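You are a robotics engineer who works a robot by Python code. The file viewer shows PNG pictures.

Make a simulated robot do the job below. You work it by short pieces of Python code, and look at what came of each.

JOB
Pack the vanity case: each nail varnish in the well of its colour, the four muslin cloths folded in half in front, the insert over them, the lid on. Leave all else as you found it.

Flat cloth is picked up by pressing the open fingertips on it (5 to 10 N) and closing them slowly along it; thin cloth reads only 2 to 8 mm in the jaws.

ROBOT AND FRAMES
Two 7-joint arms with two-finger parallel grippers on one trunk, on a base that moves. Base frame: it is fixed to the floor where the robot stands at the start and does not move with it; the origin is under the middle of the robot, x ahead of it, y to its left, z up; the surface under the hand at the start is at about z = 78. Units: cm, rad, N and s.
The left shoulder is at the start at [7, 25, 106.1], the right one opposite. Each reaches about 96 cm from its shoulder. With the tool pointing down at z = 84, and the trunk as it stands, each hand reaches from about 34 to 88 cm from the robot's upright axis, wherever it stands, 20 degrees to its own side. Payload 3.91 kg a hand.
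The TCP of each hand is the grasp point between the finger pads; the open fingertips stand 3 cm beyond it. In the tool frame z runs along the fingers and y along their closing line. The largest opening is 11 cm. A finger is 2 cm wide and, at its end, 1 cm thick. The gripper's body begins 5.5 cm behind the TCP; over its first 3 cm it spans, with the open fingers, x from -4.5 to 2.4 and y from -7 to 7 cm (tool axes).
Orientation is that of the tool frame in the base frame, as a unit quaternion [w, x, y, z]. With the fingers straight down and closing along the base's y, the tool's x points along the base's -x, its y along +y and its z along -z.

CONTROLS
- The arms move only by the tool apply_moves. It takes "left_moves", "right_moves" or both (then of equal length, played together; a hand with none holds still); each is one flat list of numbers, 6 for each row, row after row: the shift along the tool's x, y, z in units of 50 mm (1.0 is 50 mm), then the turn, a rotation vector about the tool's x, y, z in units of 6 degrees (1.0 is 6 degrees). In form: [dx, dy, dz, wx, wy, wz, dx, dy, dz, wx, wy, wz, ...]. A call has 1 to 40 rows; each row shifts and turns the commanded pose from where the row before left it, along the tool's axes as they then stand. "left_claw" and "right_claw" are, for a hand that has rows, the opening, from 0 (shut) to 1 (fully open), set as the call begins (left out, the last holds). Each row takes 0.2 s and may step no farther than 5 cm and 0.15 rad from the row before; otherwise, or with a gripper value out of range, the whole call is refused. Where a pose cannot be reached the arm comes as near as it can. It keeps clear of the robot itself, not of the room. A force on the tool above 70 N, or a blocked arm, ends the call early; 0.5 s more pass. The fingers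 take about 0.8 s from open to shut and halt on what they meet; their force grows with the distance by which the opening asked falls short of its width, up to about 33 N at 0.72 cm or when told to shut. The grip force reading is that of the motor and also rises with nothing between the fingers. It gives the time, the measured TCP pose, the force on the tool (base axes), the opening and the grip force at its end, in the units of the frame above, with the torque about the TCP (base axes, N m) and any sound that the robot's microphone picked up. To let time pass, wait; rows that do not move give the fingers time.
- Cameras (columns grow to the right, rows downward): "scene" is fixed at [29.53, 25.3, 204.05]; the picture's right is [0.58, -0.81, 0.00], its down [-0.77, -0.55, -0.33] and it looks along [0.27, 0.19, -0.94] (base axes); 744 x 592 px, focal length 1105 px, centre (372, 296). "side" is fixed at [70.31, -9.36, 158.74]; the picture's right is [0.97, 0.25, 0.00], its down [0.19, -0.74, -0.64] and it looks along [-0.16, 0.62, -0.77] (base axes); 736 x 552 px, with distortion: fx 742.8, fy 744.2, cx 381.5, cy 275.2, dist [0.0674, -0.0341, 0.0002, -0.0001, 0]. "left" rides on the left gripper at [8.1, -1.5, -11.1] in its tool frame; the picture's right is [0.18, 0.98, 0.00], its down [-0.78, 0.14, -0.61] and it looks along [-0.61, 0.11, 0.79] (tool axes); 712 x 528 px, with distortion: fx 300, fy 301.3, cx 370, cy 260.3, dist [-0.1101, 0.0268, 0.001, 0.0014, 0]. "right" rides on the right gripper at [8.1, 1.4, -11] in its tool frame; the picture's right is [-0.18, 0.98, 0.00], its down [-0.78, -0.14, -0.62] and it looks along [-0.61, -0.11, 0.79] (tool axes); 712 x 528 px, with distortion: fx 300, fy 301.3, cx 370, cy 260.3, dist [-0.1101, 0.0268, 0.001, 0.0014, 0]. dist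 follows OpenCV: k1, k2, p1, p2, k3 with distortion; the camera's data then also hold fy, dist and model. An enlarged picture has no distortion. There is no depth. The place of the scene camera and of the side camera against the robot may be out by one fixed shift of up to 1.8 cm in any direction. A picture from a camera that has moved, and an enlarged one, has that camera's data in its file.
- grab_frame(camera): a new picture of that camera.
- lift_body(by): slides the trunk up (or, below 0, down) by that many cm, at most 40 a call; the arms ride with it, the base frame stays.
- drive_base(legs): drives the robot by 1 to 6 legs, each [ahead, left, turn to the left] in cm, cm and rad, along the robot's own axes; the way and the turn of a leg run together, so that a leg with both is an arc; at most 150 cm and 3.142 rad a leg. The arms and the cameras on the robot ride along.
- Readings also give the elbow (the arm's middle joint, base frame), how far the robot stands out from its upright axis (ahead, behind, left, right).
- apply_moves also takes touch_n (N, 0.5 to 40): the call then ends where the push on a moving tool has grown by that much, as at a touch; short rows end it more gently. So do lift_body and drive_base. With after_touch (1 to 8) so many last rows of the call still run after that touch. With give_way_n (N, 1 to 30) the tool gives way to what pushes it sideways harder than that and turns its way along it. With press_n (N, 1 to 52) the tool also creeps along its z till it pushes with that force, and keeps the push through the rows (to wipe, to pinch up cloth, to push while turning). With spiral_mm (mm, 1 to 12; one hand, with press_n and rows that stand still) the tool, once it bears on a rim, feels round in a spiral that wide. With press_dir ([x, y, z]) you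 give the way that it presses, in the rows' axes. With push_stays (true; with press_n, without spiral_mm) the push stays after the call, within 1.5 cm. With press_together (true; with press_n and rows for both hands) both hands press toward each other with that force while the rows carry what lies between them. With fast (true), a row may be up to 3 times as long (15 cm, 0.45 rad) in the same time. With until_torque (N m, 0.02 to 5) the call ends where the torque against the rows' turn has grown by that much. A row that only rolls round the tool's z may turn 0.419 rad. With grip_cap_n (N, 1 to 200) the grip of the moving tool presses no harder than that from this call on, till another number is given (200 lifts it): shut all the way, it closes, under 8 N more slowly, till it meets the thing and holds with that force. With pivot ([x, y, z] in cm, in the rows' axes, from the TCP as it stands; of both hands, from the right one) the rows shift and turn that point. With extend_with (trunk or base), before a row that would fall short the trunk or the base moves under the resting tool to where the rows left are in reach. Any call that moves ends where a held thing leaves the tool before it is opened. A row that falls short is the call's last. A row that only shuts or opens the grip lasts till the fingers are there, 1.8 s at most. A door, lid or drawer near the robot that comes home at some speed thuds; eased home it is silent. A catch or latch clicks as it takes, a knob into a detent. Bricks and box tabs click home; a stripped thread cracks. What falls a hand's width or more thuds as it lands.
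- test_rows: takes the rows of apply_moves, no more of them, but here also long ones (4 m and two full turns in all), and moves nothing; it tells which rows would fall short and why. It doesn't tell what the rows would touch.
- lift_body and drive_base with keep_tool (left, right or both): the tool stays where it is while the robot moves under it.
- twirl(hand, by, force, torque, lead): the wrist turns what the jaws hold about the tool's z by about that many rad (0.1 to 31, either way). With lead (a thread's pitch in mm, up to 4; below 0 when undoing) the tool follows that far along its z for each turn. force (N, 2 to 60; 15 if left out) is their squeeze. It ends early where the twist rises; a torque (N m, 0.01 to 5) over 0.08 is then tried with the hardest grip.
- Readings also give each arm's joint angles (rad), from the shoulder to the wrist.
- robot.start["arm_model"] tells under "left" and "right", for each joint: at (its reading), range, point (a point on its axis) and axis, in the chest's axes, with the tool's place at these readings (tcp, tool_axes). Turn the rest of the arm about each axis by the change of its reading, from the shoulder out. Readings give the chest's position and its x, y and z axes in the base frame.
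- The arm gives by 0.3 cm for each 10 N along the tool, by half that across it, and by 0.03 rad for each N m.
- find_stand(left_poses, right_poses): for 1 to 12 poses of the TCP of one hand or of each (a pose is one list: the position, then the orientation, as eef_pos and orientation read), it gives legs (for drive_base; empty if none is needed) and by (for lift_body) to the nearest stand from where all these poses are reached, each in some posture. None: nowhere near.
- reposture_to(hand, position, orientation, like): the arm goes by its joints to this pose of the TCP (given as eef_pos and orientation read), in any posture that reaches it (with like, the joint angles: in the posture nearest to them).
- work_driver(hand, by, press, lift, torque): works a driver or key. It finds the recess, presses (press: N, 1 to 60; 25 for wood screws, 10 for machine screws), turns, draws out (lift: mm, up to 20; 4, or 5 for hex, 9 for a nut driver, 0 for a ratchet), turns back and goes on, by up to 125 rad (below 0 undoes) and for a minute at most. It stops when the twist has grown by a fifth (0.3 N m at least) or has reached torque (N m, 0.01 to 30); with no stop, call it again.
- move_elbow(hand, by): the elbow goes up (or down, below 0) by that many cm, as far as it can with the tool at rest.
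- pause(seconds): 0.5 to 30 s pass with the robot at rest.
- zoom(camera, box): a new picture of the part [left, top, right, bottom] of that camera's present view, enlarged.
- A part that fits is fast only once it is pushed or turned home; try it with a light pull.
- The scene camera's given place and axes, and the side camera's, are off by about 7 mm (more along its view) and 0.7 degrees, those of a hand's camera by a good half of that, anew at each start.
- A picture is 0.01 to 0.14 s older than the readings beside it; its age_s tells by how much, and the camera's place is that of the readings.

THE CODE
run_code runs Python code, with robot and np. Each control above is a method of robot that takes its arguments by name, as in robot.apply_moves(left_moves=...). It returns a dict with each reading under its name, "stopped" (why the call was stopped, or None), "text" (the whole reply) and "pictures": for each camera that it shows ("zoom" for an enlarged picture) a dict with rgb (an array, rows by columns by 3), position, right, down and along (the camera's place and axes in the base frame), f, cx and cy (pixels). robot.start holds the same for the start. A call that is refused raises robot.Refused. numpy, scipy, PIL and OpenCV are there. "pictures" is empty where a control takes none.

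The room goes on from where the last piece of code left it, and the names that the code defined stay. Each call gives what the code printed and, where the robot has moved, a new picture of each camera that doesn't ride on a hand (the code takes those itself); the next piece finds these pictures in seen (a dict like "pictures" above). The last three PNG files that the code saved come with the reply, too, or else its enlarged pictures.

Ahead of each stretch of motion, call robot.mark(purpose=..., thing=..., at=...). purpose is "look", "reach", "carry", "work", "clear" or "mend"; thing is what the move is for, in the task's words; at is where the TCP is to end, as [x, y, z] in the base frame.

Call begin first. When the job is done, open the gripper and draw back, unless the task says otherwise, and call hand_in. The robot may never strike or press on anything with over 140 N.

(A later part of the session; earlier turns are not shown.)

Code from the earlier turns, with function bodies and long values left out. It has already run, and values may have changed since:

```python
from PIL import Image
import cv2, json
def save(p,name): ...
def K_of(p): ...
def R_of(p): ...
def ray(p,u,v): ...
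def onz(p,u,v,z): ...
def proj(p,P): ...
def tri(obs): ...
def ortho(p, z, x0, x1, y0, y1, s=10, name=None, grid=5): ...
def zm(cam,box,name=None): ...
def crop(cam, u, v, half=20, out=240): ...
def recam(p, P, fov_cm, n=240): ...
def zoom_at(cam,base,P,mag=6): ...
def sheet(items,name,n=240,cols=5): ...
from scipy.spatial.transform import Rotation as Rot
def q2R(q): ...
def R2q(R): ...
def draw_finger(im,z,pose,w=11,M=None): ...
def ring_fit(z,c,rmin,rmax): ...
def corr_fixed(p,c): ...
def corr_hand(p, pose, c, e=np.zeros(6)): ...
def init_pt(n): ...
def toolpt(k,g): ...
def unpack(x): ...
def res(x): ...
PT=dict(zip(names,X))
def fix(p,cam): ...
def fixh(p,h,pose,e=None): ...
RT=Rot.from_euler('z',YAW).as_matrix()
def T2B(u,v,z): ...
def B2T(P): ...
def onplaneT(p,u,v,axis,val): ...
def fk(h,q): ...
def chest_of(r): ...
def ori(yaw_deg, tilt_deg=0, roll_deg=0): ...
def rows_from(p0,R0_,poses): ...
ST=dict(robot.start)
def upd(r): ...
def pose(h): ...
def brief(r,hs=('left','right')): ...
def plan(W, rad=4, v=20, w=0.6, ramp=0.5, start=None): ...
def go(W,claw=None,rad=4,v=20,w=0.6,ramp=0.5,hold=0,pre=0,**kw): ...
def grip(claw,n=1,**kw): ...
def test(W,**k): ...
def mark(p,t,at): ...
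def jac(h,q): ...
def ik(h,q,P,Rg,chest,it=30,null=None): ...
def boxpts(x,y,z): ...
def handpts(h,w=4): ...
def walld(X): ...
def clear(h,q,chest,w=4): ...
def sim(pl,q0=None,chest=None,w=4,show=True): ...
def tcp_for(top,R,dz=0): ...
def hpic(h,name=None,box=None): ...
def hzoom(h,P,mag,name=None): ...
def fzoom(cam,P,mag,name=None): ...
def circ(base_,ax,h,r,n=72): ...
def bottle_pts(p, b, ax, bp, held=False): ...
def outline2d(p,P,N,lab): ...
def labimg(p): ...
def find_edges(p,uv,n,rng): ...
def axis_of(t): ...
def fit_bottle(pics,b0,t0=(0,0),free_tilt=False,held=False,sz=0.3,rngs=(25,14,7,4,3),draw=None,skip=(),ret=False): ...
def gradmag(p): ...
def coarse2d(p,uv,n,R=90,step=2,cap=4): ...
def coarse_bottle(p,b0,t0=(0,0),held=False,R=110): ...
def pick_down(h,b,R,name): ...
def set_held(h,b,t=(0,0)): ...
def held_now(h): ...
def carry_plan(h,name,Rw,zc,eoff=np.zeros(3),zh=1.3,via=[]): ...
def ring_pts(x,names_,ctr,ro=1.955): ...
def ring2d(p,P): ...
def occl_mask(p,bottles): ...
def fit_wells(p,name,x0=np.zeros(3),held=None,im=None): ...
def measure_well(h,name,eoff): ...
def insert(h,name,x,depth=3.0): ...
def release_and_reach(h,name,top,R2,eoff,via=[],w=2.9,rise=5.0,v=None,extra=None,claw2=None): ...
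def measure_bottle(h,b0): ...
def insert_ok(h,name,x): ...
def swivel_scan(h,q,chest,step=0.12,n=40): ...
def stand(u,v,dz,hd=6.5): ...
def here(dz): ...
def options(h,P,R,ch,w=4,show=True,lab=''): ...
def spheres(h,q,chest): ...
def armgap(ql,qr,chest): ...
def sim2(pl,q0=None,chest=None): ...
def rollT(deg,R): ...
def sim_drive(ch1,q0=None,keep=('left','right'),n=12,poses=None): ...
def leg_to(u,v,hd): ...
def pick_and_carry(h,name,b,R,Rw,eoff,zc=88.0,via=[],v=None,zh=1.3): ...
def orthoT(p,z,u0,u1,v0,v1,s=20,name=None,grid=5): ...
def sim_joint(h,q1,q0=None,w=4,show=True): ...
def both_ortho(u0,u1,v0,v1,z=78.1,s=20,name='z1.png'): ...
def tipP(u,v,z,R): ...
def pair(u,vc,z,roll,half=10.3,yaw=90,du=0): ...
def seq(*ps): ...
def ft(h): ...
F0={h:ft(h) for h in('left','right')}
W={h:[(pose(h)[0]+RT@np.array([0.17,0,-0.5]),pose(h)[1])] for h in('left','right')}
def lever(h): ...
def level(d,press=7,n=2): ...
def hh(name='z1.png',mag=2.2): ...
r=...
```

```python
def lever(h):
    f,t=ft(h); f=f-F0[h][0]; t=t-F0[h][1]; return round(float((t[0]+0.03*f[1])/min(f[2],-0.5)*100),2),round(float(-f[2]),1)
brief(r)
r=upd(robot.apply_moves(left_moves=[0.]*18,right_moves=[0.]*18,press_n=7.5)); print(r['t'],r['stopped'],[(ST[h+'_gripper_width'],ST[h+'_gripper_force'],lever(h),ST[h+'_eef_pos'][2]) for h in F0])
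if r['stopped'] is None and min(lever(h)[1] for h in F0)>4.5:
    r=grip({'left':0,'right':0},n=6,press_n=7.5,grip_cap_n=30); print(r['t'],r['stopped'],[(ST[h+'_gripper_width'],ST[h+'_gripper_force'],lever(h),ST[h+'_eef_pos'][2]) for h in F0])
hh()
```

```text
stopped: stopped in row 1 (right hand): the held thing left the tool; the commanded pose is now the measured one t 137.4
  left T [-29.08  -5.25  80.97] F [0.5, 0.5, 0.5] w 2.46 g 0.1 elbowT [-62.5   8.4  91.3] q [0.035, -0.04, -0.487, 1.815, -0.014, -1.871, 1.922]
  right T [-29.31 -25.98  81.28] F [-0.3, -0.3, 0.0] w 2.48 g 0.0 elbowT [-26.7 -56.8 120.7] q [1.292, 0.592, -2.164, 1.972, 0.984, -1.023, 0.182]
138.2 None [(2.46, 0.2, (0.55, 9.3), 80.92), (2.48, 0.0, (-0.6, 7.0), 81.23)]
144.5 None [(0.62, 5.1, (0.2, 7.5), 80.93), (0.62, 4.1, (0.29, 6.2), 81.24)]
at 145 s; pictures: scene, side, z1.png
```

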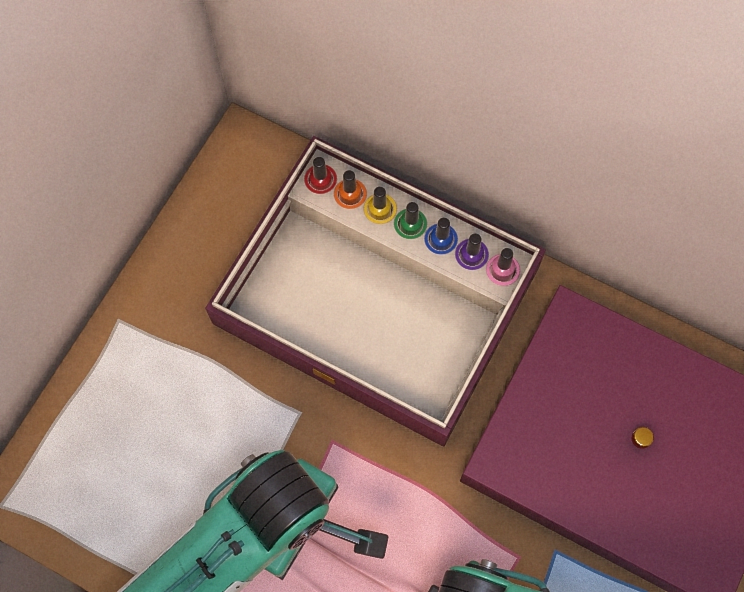

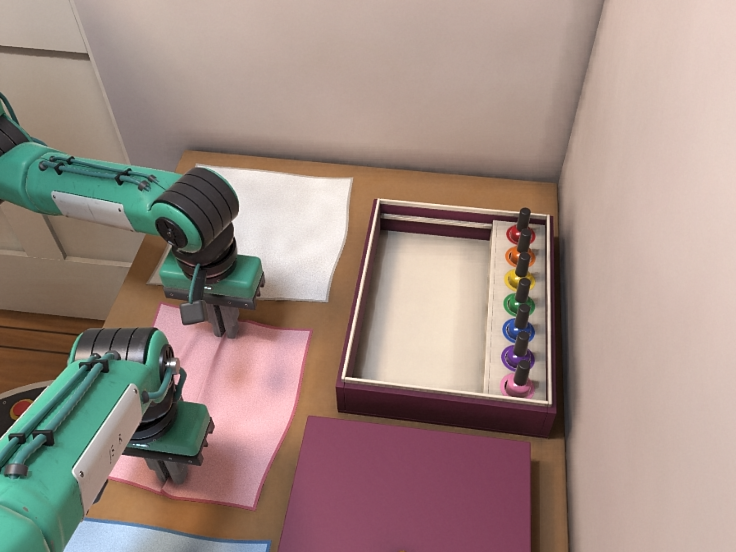

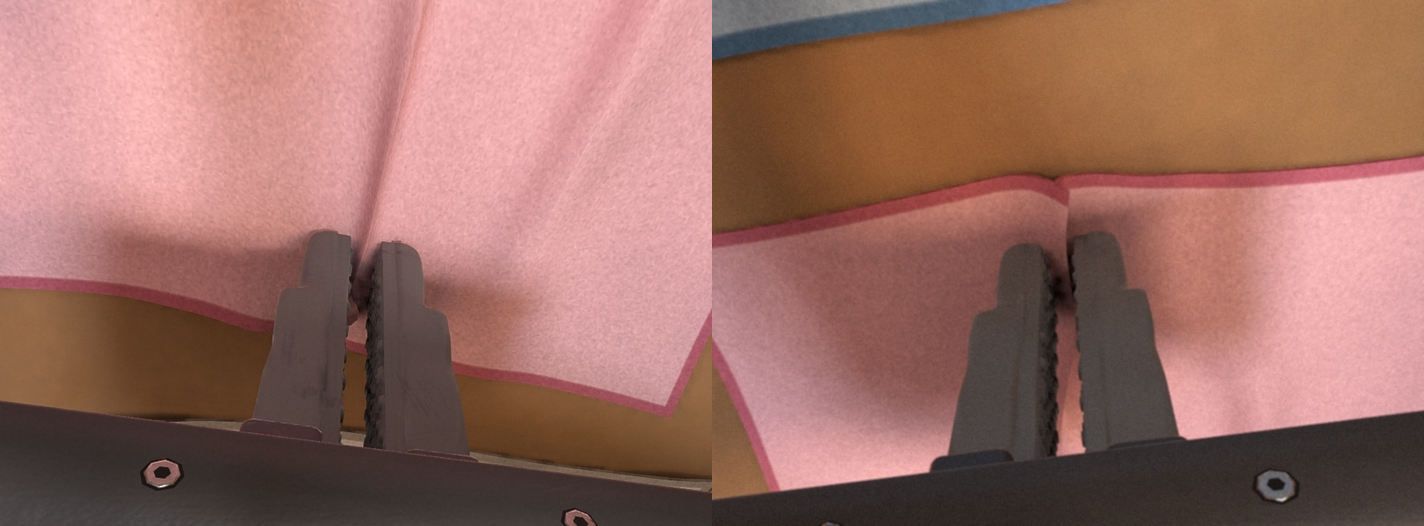

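```python
print(r['text'])
r=grip({'left':0,'right':0},n=2); print(r['t'],r['stopped'],[(ST[h+'_gripper_width'],ST[h+'_gripper_force'],lever(h),ST[h+'_eef_pos'][2]) for h in F0])
hh(mag=4)
```

```text
t: 144.5
left_eef_pos: [36.55, 42.56, 80.93]
left_orientation: [0.005, 0.734, -0.679, -0.004]
left_contact_force: [-1.1, -0.4, 7.6]
left_mean force: [-0.79, -0.1, 7.28]
left_wrist_torque: [-0.03, 0.11, 0.04]
left_gripper_width: 0.62
left_gripper_force: 5.1
left_joint angles: [0.033, -0.044, -0.485, 1.812, -0.017, -1.869, 1.92]
left_elbow: [1.8, 52.31, 91.3]
right_eef_pos: [38.75, 22.01, 81.24]
right_orientation: [-0.003, 0.736, -0.677, 0.002]
right_contact_force: [2.8, 1.0, 6.2]
right_mean force: [2.71, 0.51, 7.73]
right_wrist_torque: [-0.02, -0.03, 0.0]
right_gripper_width: 0.62
right_gripper_force: 4.1
right_joint angles: [1.288, 0.592, -2.161, 1.97, 0.976, -1.025, 0.182]
right_elbow: [44.78, -8.39, 120.6]
left joints allow a turn about the tool's z of: [6.283, -0.349]
right joints allow a turn about the tool's z of: [4.363, -3.316]
trunk travel left (down, up): [-74.7, 19.3]
robot x, y, heading: [-3.73, 28.51, 0.205]
stands out: [48.0, 29.0, 31.0, 54.0]
chest position: [-3.12, 28.29, 131.14]
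chest axes: [[0.978, 0.2085, -0.0021], [-0.2085, 0.978, 0.0008], [0.0022, -0.0003, 1.0]]
145.0 None [(0.62, 4.7, (0.22, 6.8), 80.93), (0.62, 3.6, (0.22, 6.8), 81.24)]
at 145 s; pictures: scene, side, z1.png
```

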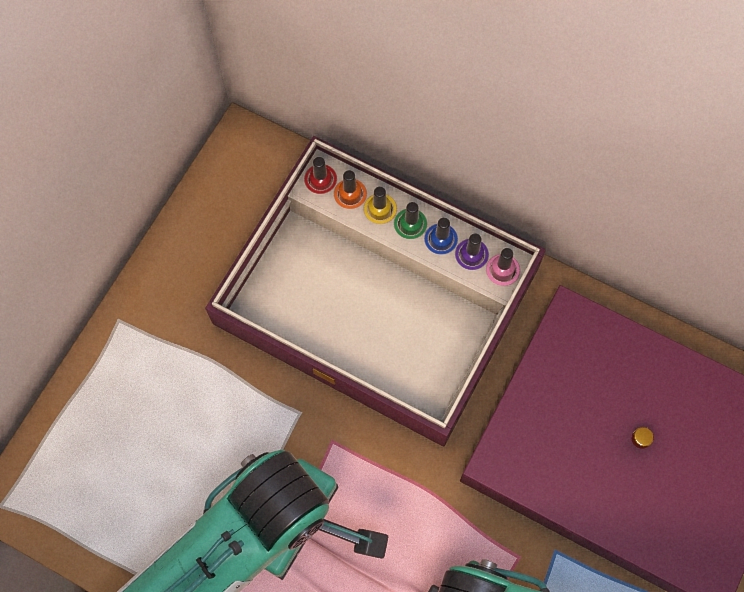

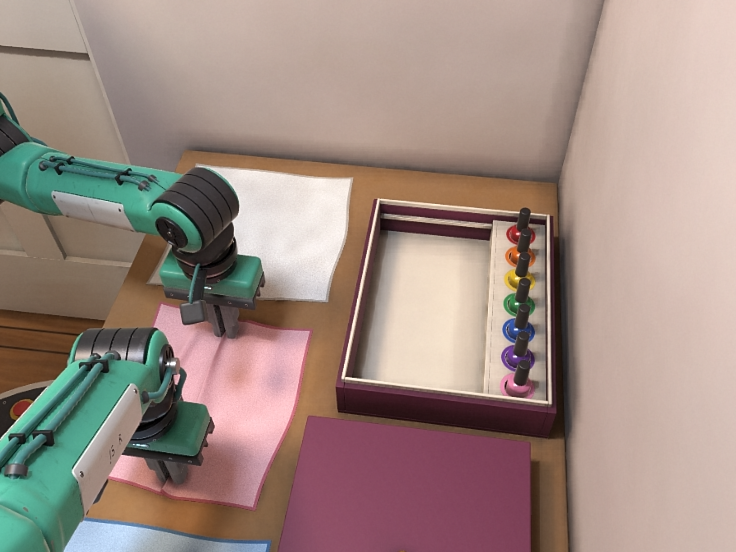

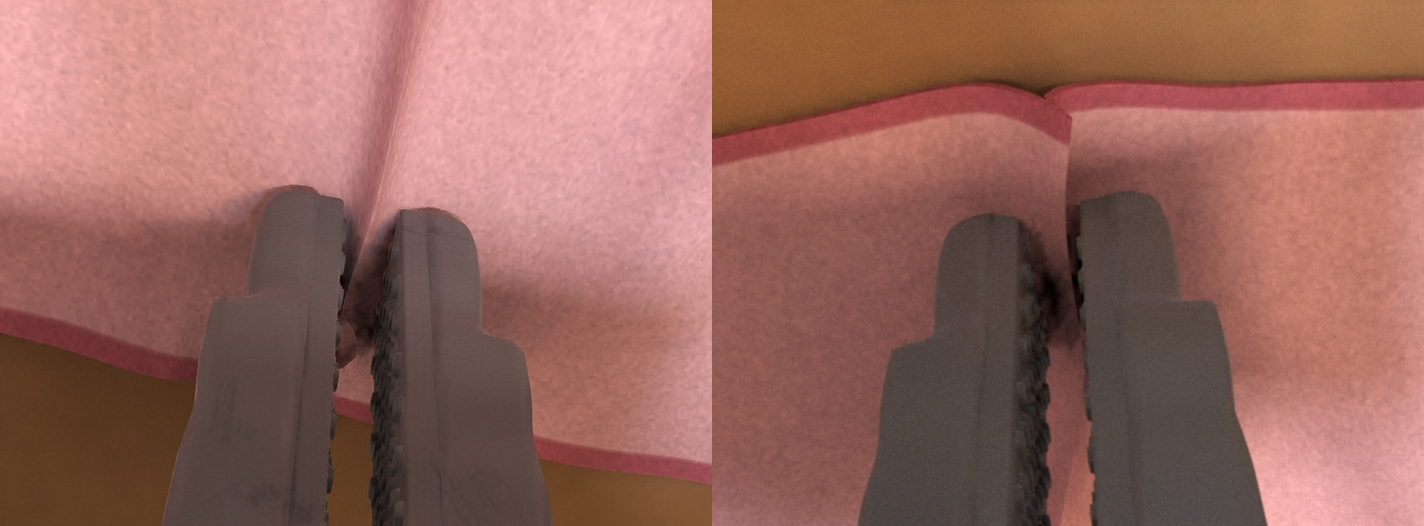

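```python
r=grip({'left':0,'right':0},n=2,grip_cap_n=200); print(r['t'],r['stopped'],[(ST[h+'_gripper_width'],ST[h+'_gripper_force'],lever(h),ST[h+'_eef_pos'][2]) for h in F0])
hh(mag=4)
```

```text
145.5 None [(0.62, 5.1, (0.26, 6.9), 80.93), (0.62, 3.3, (0.07, 6.9), 81.24)]
at 146 s; pictures: scene, side, z1.png
```

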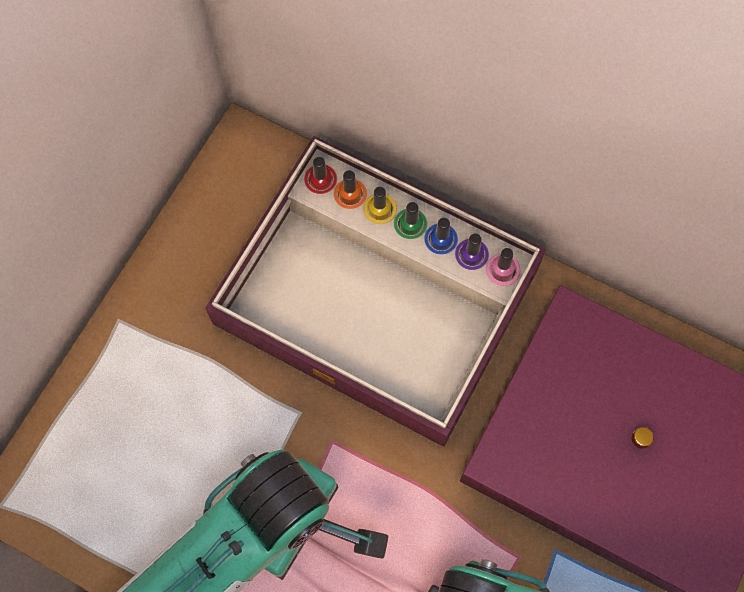

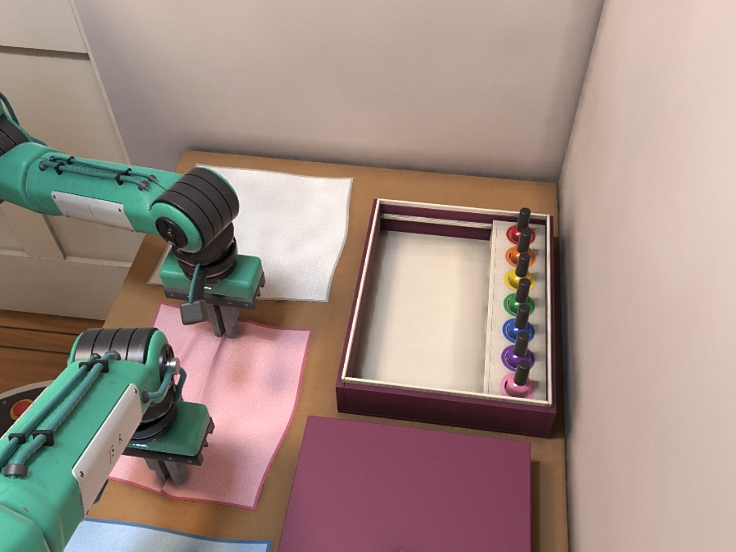

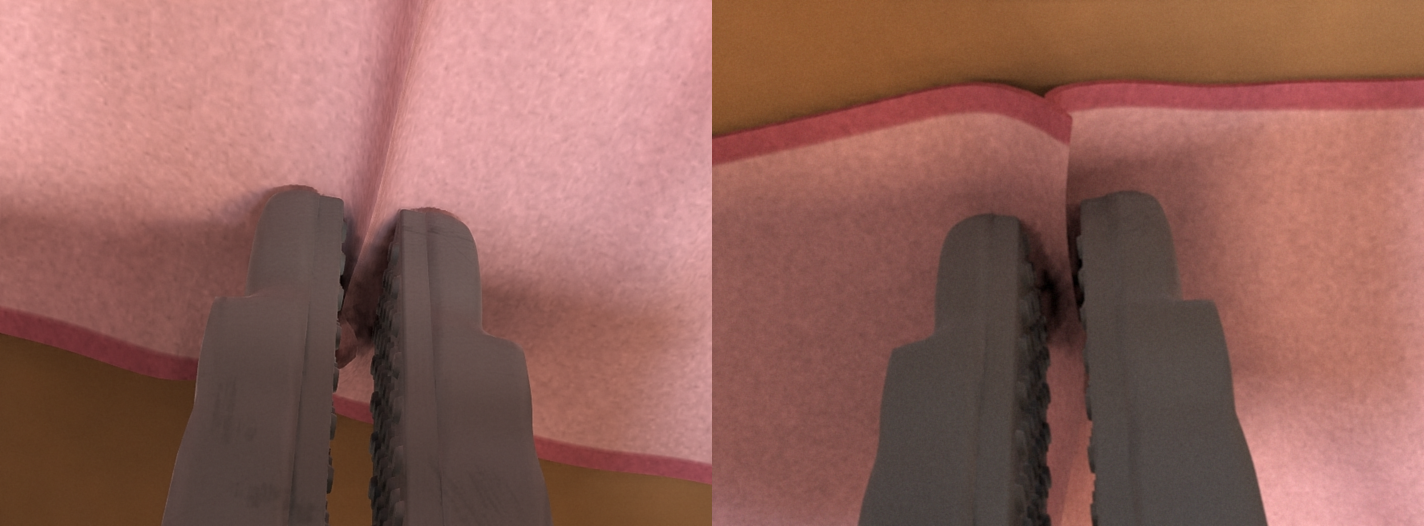

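```python
mark('carry','pink muslin cloth',T2B(-8,10,84))
W={h:[(pose(h)[0]+[0,0,3],pose(h)[1])] for h in F0}
r=go(W,v=4,ramp=0.4); print(r['t'],r['stopped'],[(ST[h+'_gripper_width'],ST[h+'_gripper_force'],ST[h+'_eef_pos'][2]) for h in F0])
hh(mag=2.2)
```

```text
147.2 None [(0.22, 32.7, 83.65), (0.22, 32.4, 83.88)]
at 147 s; pictures: scene, side, z1.png
```

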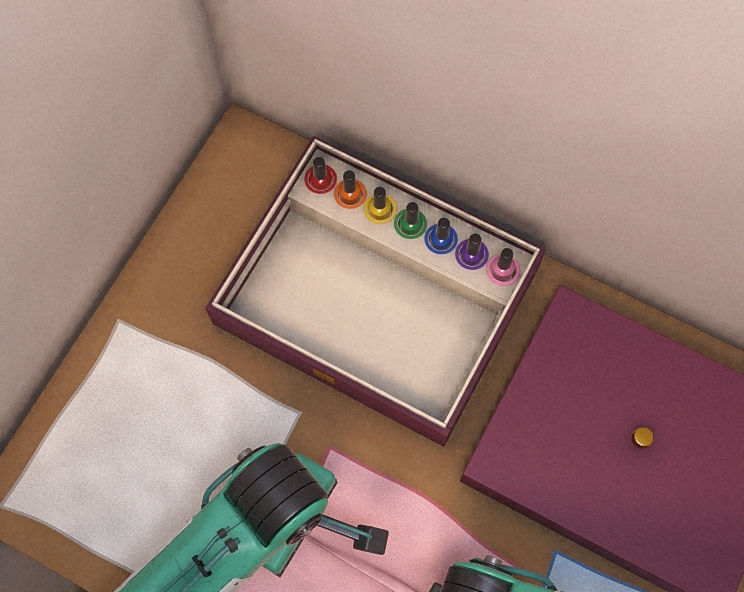

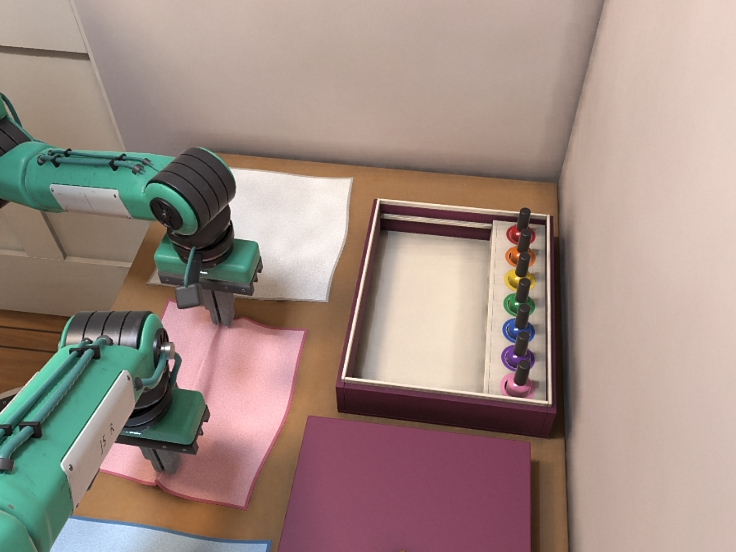

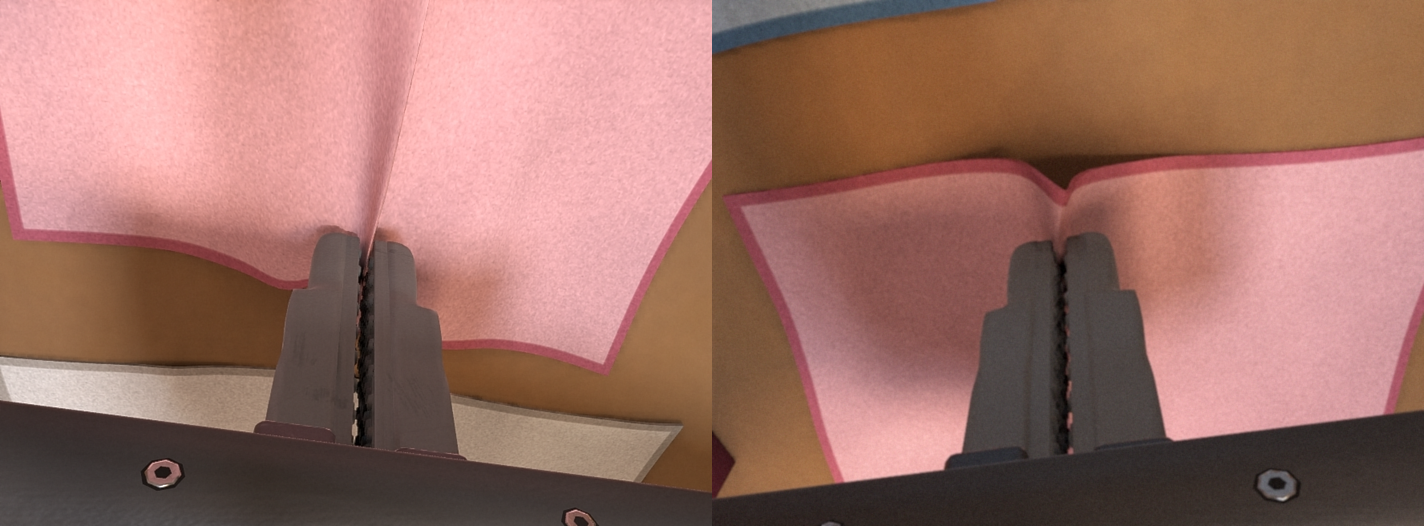

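```python
def tipT(h): P,R=pose(h); return B2T(P+3*R[:,2])
print(tipT('left'),tipT('right'))
HALF=np.linalg.norm((tipT('left')-tipT('right'))[:2])/2; print(HALF)
def pair(u,vc,z,roll,half=None,yaw=90,dl=(0,0,0),dr=(0,0,0)):
    half=half or HALF; R=rollT(roll,ori(yaw))
    return {'left':(tipP(u+dl[0],vc+half+dl[1],z+dl[2],R),R),'right':(tipP(u+dr[0],vc-half+dr[1],z+dr[2],R),R)}
r=upd(robot.lift_body(by=6)); brief(r)
W=seq(pair(-28.5,-15.3,92.5,10,dl=(0,0,-0.15),dr=(0,0,0.15)),pair(-19,-2,96,18,dl=(0,0,-0.15),dr=(0,0,0.15)))
pl=test(W,rad=5,v=[10,14]); sim(pl); sim2(pl)
r=go(W,rad=5,v=[10,14],ramp=0.6); brief(r)
a=hpic('left'); b=hpic('right'); Image.fromarray(np.hstack([a['rgb'],b['rgb']])).save('z1.png')
fzoom('side',T2B(-19,-2,90),2.2,'z2.png'); fzoom('scene',T2B(-19,-2,90),2.2,'z3.png');
```

```text
[-29.146  -5.292  80.65 ] [-29.286 -26.015  80.88 ]
10.361860233747977
stopped: None t 148.5
  left T [-29.07  -5.27  89.53] F [0.2, 0.0, 0.0] w 0.22 g 33.1 elbowT [-61.9   8.1  97.4] q [0.049, -0.052, -0.485, 1.866, -0.017, -1.943, 1.92]
  right T [-29.28 -25.99  89.85] F [0.4, 0.6, -0.3] w 0.22 g 33.1 elbowT [-26.7 -57.5 128.2] q [1.332, 0.613, -2.147, 2.026, 1.016, -1.058, 0.182]
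11 rows: every row is in reach
left err 0.000 {'arm': 7.0, 'wrist': 14.0, 'hand': 16.3, 'low': 90.6} elbow [-57.2  15.6  98.5] q [ 0.18  0.12 -0.25  2.    0.12 -1.83  1.78]
right err 0.000 {'arm': 25.6, 'wrist': 33.3, 'hand': 29.9, 'low': 104.2} elbow [-21.9 -46.1 131.8] q [ 1.45  0.31 -2.    1.88  0.98 -1.25  0.29]
arm gap min 4.3 end 4.3
stopped: None t 151.5
  left T [-20.02   8.49  98.76] F [0.7, -1.4, -0.1] w 0.22 g 33.0 elbowT [-57.5  15.5  98.3] q [0.175, 0.112, -0.25, 2.019, 0.105, -1.841, 1.77]
  right T [-19.95 -12.29  99.12] F [0.0, 1.5, -0.4] w 0.22 g 33.2 elbowT [-22.1 -46.2 131.7] q [1.45, 0.319, -1.984, 1.897, 0.972, -1.26, 0.295]
at 152 s; pictures: scene, side, z1.png, z2.png, z3.png
```

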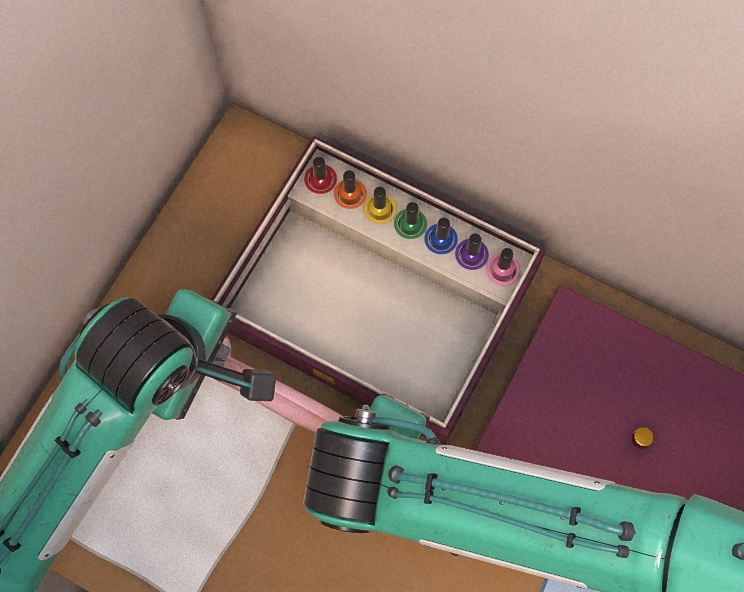

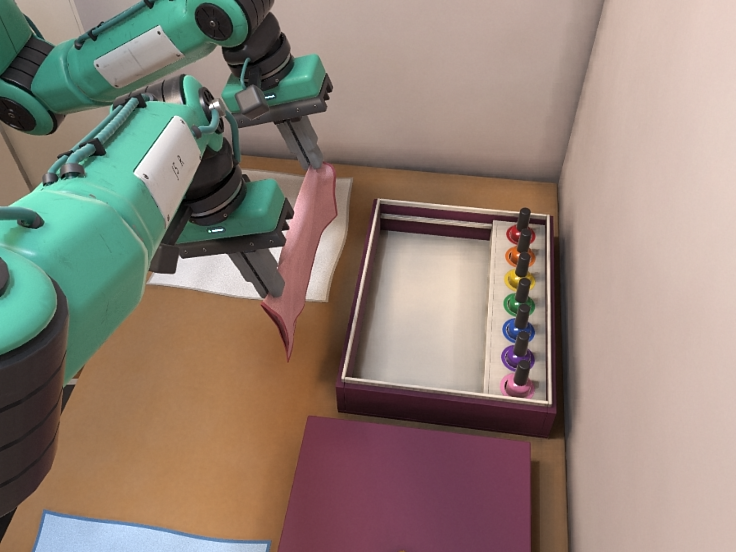

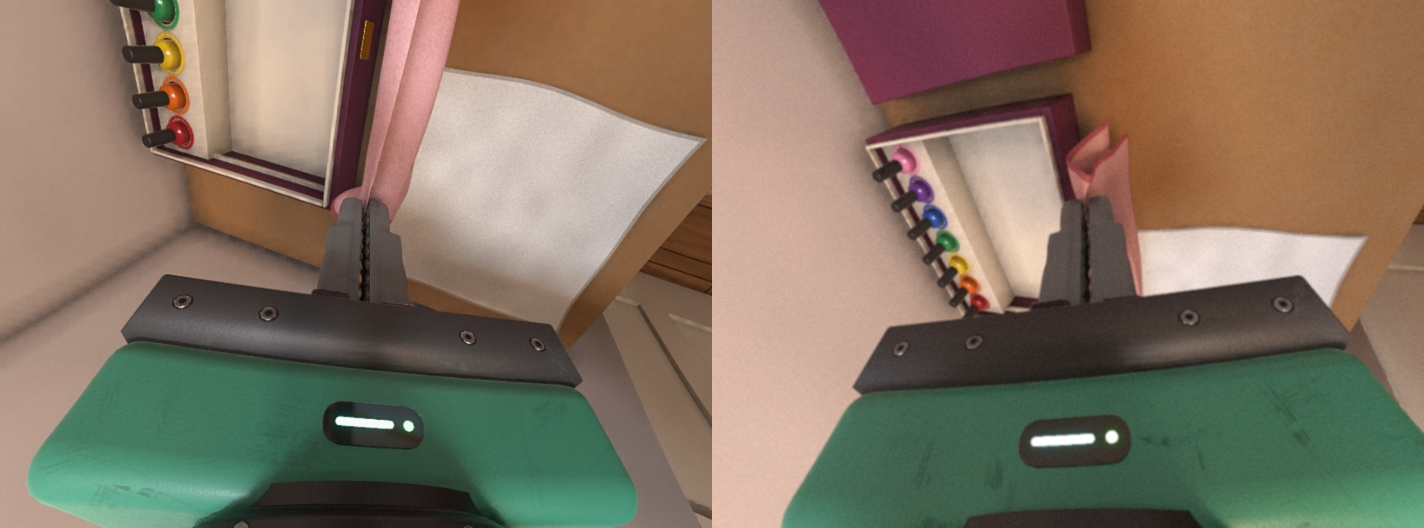

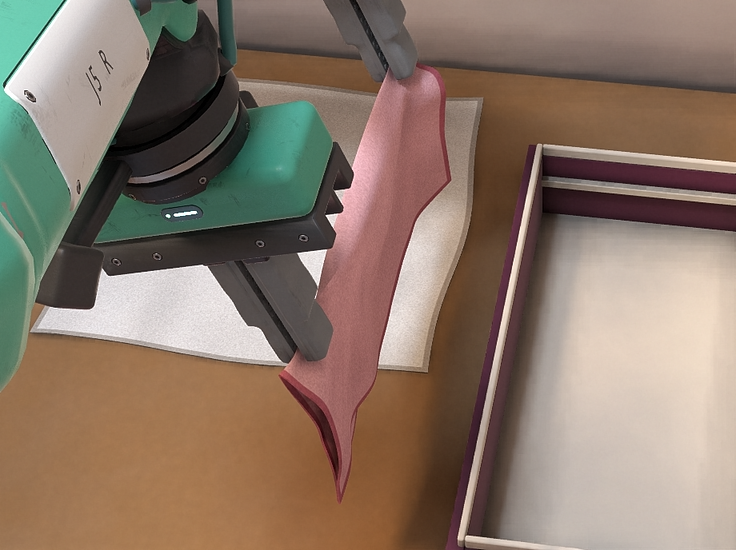

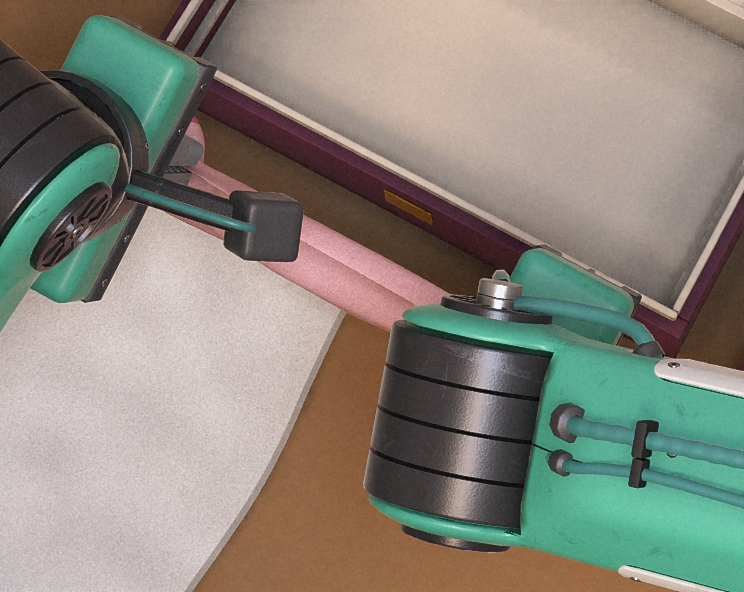

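```python
zs_=fzoom('side',T2B(-19,-14,90),5,'z1.png'); zr_=hzoom('right',T2B(-19,-14,90),4,'z2.png'); zl_=fzoom('side',T2B(-19,8,90),5,'z3.png')
# hand offsets from the case model: edges of the lip
def lip_edges(n=14):
    E_=[]
    zt=84.63
    for t in np.linspace(-11,11,n):
        for v in(14.92,-14.92): E_.append((T2B(t,v,zt-0.05),RT[:,0]))
    for t in np.linspace(-14,14,n):
        for u in(11.9,-11.9): E_.append((T2B(u,t,zt-0.05),RT[:,1]))
    return E_
for h in('left','right'):
    p=hpic(h); im=cv2.resize(p['rgb'],None,fx=2,fy=2,interpolation=cv2.INTER_CUBIC)
    for k in('lipFL','lipFR','lipNL','lipNR','oNL','oNR'): print(h,k,proj(p,PT[k]).round(1))
```

```text
left lipFL [144.8 146.6]
left lipFR [-10000. -10000.]
left lipNL [320.3 200.8]
left lipNR [-10000. -10000.]
left oNL [329.5 206.6]
left oNR [-10000. -10000.]
right lipFL [255.6 316.4]
right lipFR [158.  148.8]
right lipNL [384.3 336.8]
right lipNR [331.3 119.9]
right oNL [391.4 336.9]
right oNR [340.1 107.9]
at 152 s; pictures: z1.png, z2.png, z3.png
```

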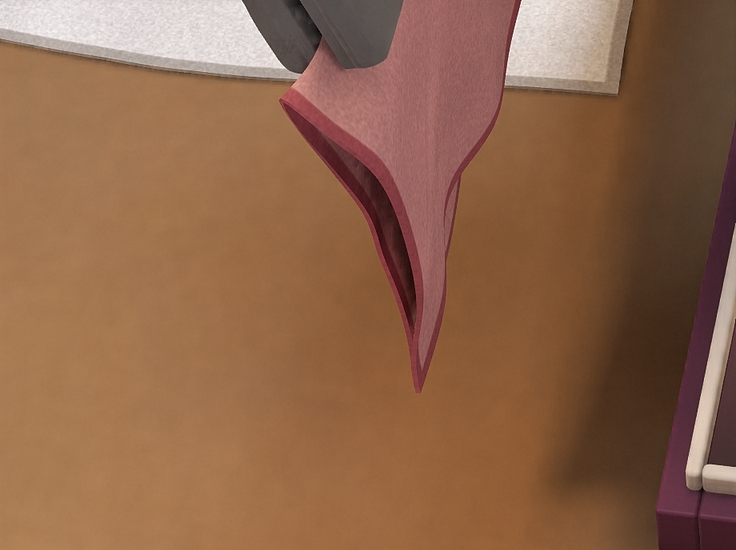

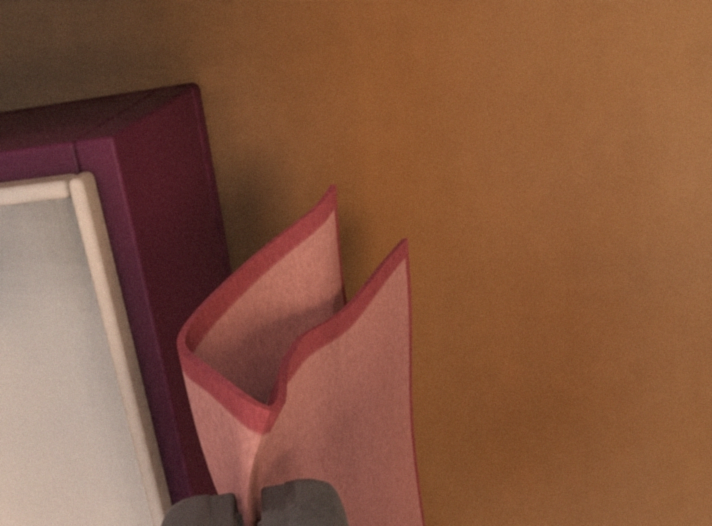

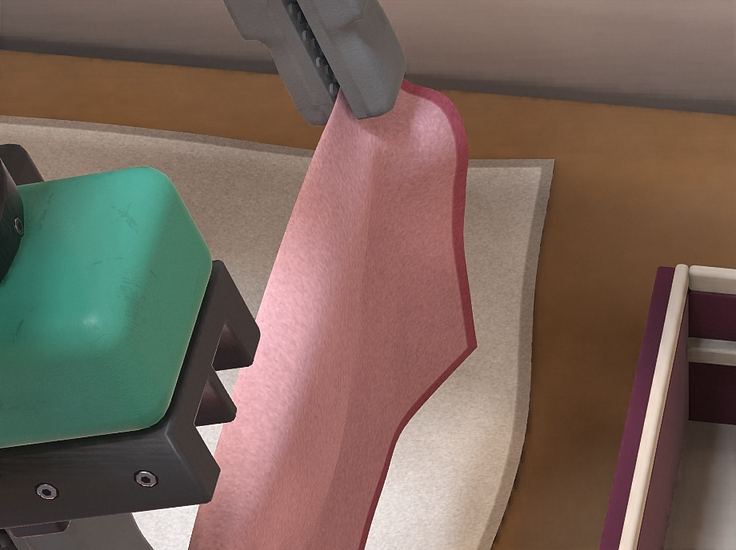

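```python
print('lipNR right', B2T(onz(zr_,85,181,84.6)), B2T(PT['lipNR']), 'oNR',B2T(onz(zr_,113,138,83.97)))
eRt=onz(zr_,85,181,84.6)-PT['lipNR']; zr2=dict(zr_); zr2['position']=zr_['position']-eRt
for lab,a_,b_ in[('corner A',(418,393),(333,185)),('corner B',(418,393),(406,238)),('crease',(280,101),(268,428))]:
    X,e=tri([(zs_,*a_),(zr2,*b_)]); print(lab,B2T(X).round(2),e)
print('left bottom corner',[onplaneT(zl_,476,348,2,z).round(1) for z in(84,85,86)], 'tip L',onplaneT(zl_,345,115,2,95.9).round(2),tipT('left'),'tip R',onplaneT(zs_,325,60,2,96).round(2),tipT('right'))
zl2=hzoom('left',PT['lipNL'],4,'z1.png'); zl3=hzoom('left',PT['lipFL'],4,'z2.png'); print(proj(zl2,PT['lipNL']),proj(zl3,PT['lipFL']))
```

```text
lipNR right [-11.679 -14.906  84.6  ] [-11.74  -14.746  84.626] oNR [-12.297 -15.572  83.97 ]
corner A [-18.   -14.55  86.44] [0.1, 0.1]
corner B [-18.7  -12.61  83.43] [0.15, 0.15]
crease [-19.86 -14.5   97.06] [0.18, 0.18]
left bottom corner [array([-17.1,  11.6,  84. ]), array([-16.8,  10.6,  85. ]), array([-16.6,   9.6,  86. ])] tip L [-19.07   7.56  95.9 ] [-19.088   8.484  95.908] tip R [-19.54 -12.73  96.  ] [-19.025 -12.293  96.267]
[365.526 272.042] [370.134 273.8  ]
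at 152 s; pictures: z1.png, z2.png
```

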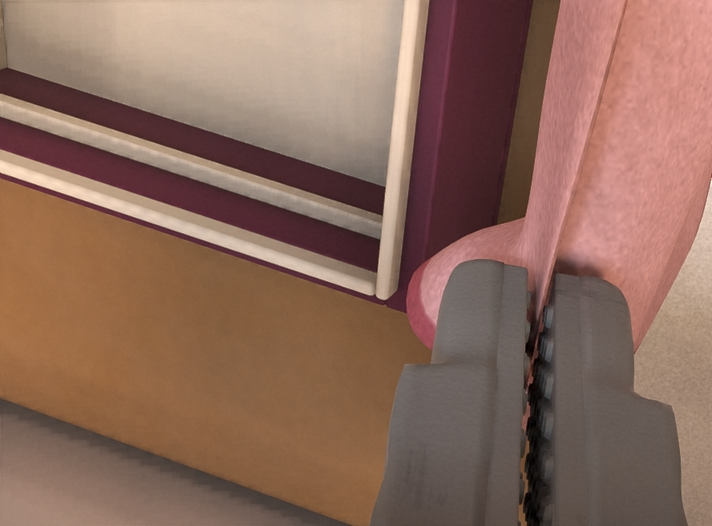

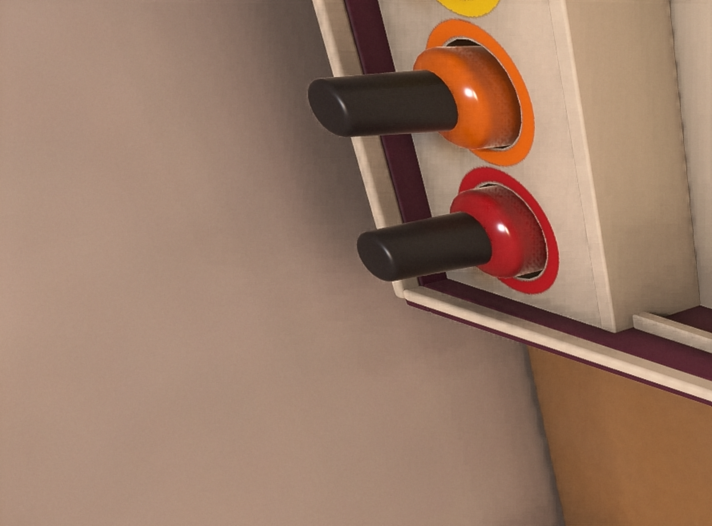

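```python
print('left off',(onz(zl2,383,293,84.6)-PT['lipNL'])@RT,(onz(zl3,401,290,84.6)-PT['lipFL'])@RT)
DL=(-0.4,0.2,-0.1); DR=(0.1,0.2,0.15)
def lay_path(half,floor=78.8,yaw=90,dl=DL,dr=DR,u0=2.0,vc=-0.2):
    f=floor-78.8; k=dict(half=half,yaw=yaw,dl=dl,dr=dr)
    return [pair(-12,vc,97.2,18,**k),pair(u0,vc,97.0,15,**k),pair(u0,vc,91.5+f,15,**k),pair(u0-1.2,vc,88.6+f,16,**k),pair(u0-5.5,vc,84.8+f,18,**k),pair(u0-9.2,vc,82.2+f*0.7,18,**k)]
LP=lay_path(HALF-0.08)
W=seq(*LP[:5]); kw=dict(rad=[4,3,1.5,2],v=[12,12,7,5,5],ramp=0.6)
pl=test(W,**kw); sim(pl); sim2(pl)
mark('carry','pink muslin cloth',LP[-1]['left'][0])
r=go(W,**kw); brief(r)
a=hpic('left'); b=hpic('right'); Image.fromarray(np.hstack([a['rgb'],b['rgb']])).save('z1.png')
fzoom('side',T2B(-3,0,82),2.4,'z2.png'); fzoom('scene',T2B(-3,0,82),2.4,'z3.png');
```

```text
left off [-0.527  0.453 -0.026] [-1.138  0.246 -0.026]
25 rows: every row is in reach
left err 0.000 {'arm': 6.9, 'wrist': 12.0, 'hand': 8.8, 'low': 91.6} elbow [-47.3  14.4 101.8] q [ 0.44  0.06 -0.24  1.31  0.12 -1.41  1.69]
right err 0.000 {'arm': 12.9, 'wrist': 11.1, 'hand': 8.3, 'low': 100.9} elbow [-22.8 -39.6 124.8] q [ 1.28  0.15 -1.99  1.18  1.09 -0.96 -0.15]
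arm gap min 4.2 end 4.2
stopped: None t 158.6
  left T [-4.84 10.19 87.65] F [0.8, 0.1, -0.1] w 0.22 g 33.1 elbowT [-47.8  14.4 101.6] q [0.429, 0.059, -0.236, 1.337, 0.119, -1.422, 1.689]
  right T [ -4.3  -10.41  87.8 ] F [-0.1, -0.2, -0.3] w 0.22 g 32.4 elbowT [-23.  -40.  124.9] q [1.279, 0.159, -1.986, 1.203, 1.077, -0.969, -0.14]
at 159 s; pictures: scene, side, z1.png, z2.png, z3.png
```

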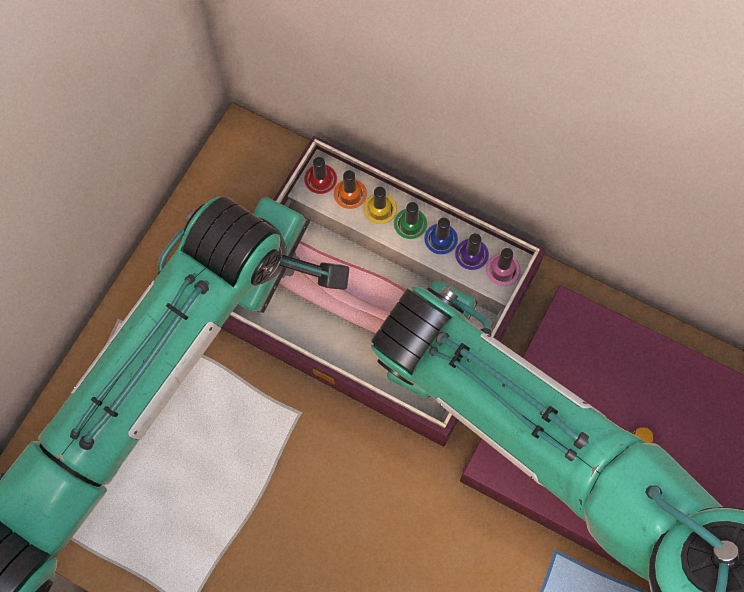

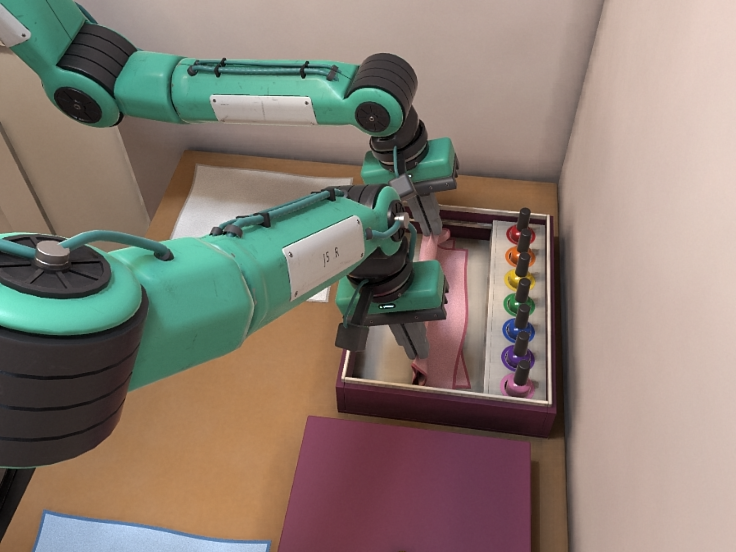

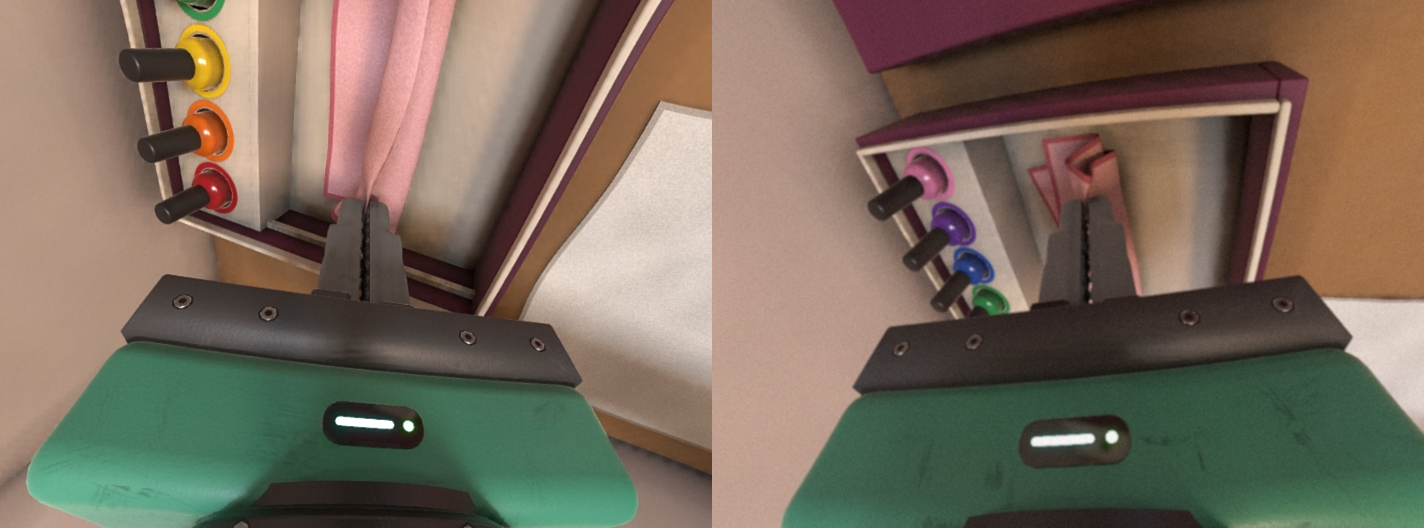

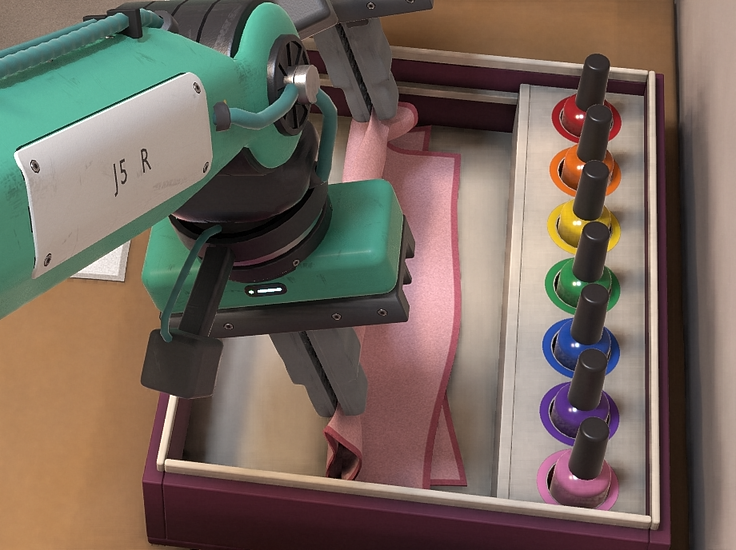

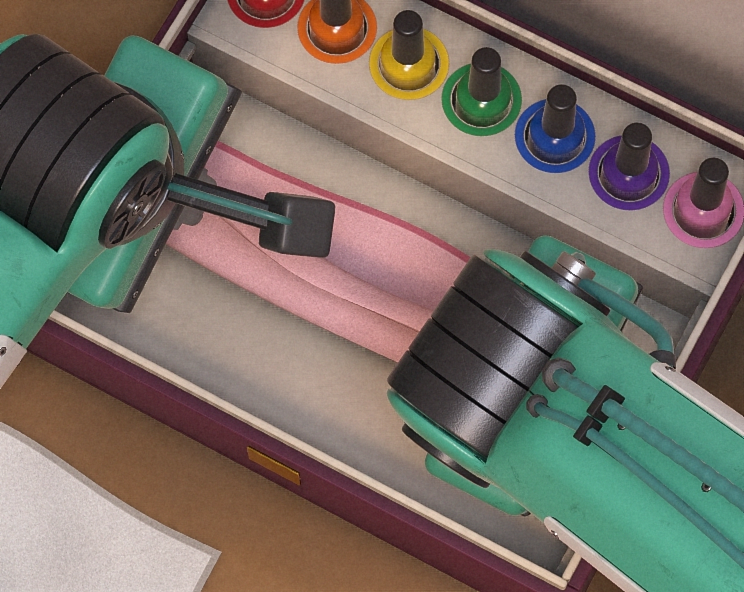

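```python
k=dict(half=HALF-0.03,dl=DL,dr=DR)
W=seq(pair(-7.6,-0.2,81.9,16,**k)); r=go(W,v=5,ramp=0.4); brief(r)
fzoom('side',T2B(-3,0,82),2.4,'z2.png')
mark('clear','pink muslin cloth',pose('left')[0]+[0,0,8])
r=grip({'left':1.8,'right':1.8},n=3); brief(r)
a=hpic('left'); b=hpic('right'); Image.fromarray(np.hstack([a['rgb'],b['rgb']])).save('z1.png')
fzoom('side',T2B(-3,0,82),2.4,'z3.png');
```

```text
stopped: None t 160.8
  left T [-8.75 10.32 84.59] F [0.7, 0.2, -0.1] w 0.22 g 33.0 elbowT [-51.   14.8 100.2] q [0.342, 0.08, -0.248, 1.389, 0.12, -1.424, 1.71]
  right T [ -8.32 -10.3   84.86] F [0.3, 0.1, -0.5] w 0.22 g 32.6 elbowT [-23.5 -40.  123.4] q [1.239, 0.159, -2.018, 1.255, 1.033, -0.97, -0.061]
stopped: None t 161.8
  left T [-8.75 10.29 84.58] F [0.8, 0.2, 0.0] w 1.81 g 0.1 elbowT [-51.   14.8 100.2] q [0.342, 0.08, -0.248, 1.389, 0.12, -1.424, 1.71]
  right T [ -8.31 -10.3   84.86] F [0.1, 0.1, -0.2] w 1.81 g 0.0 elbowT [-23.5 -40.  123.4] q [1.237, 0.157, -2.016, 1.253, 1.035, -0.974, -0.056]
at 162 s; pictures: scene, side, z2.png, z1.png, z3.png
```

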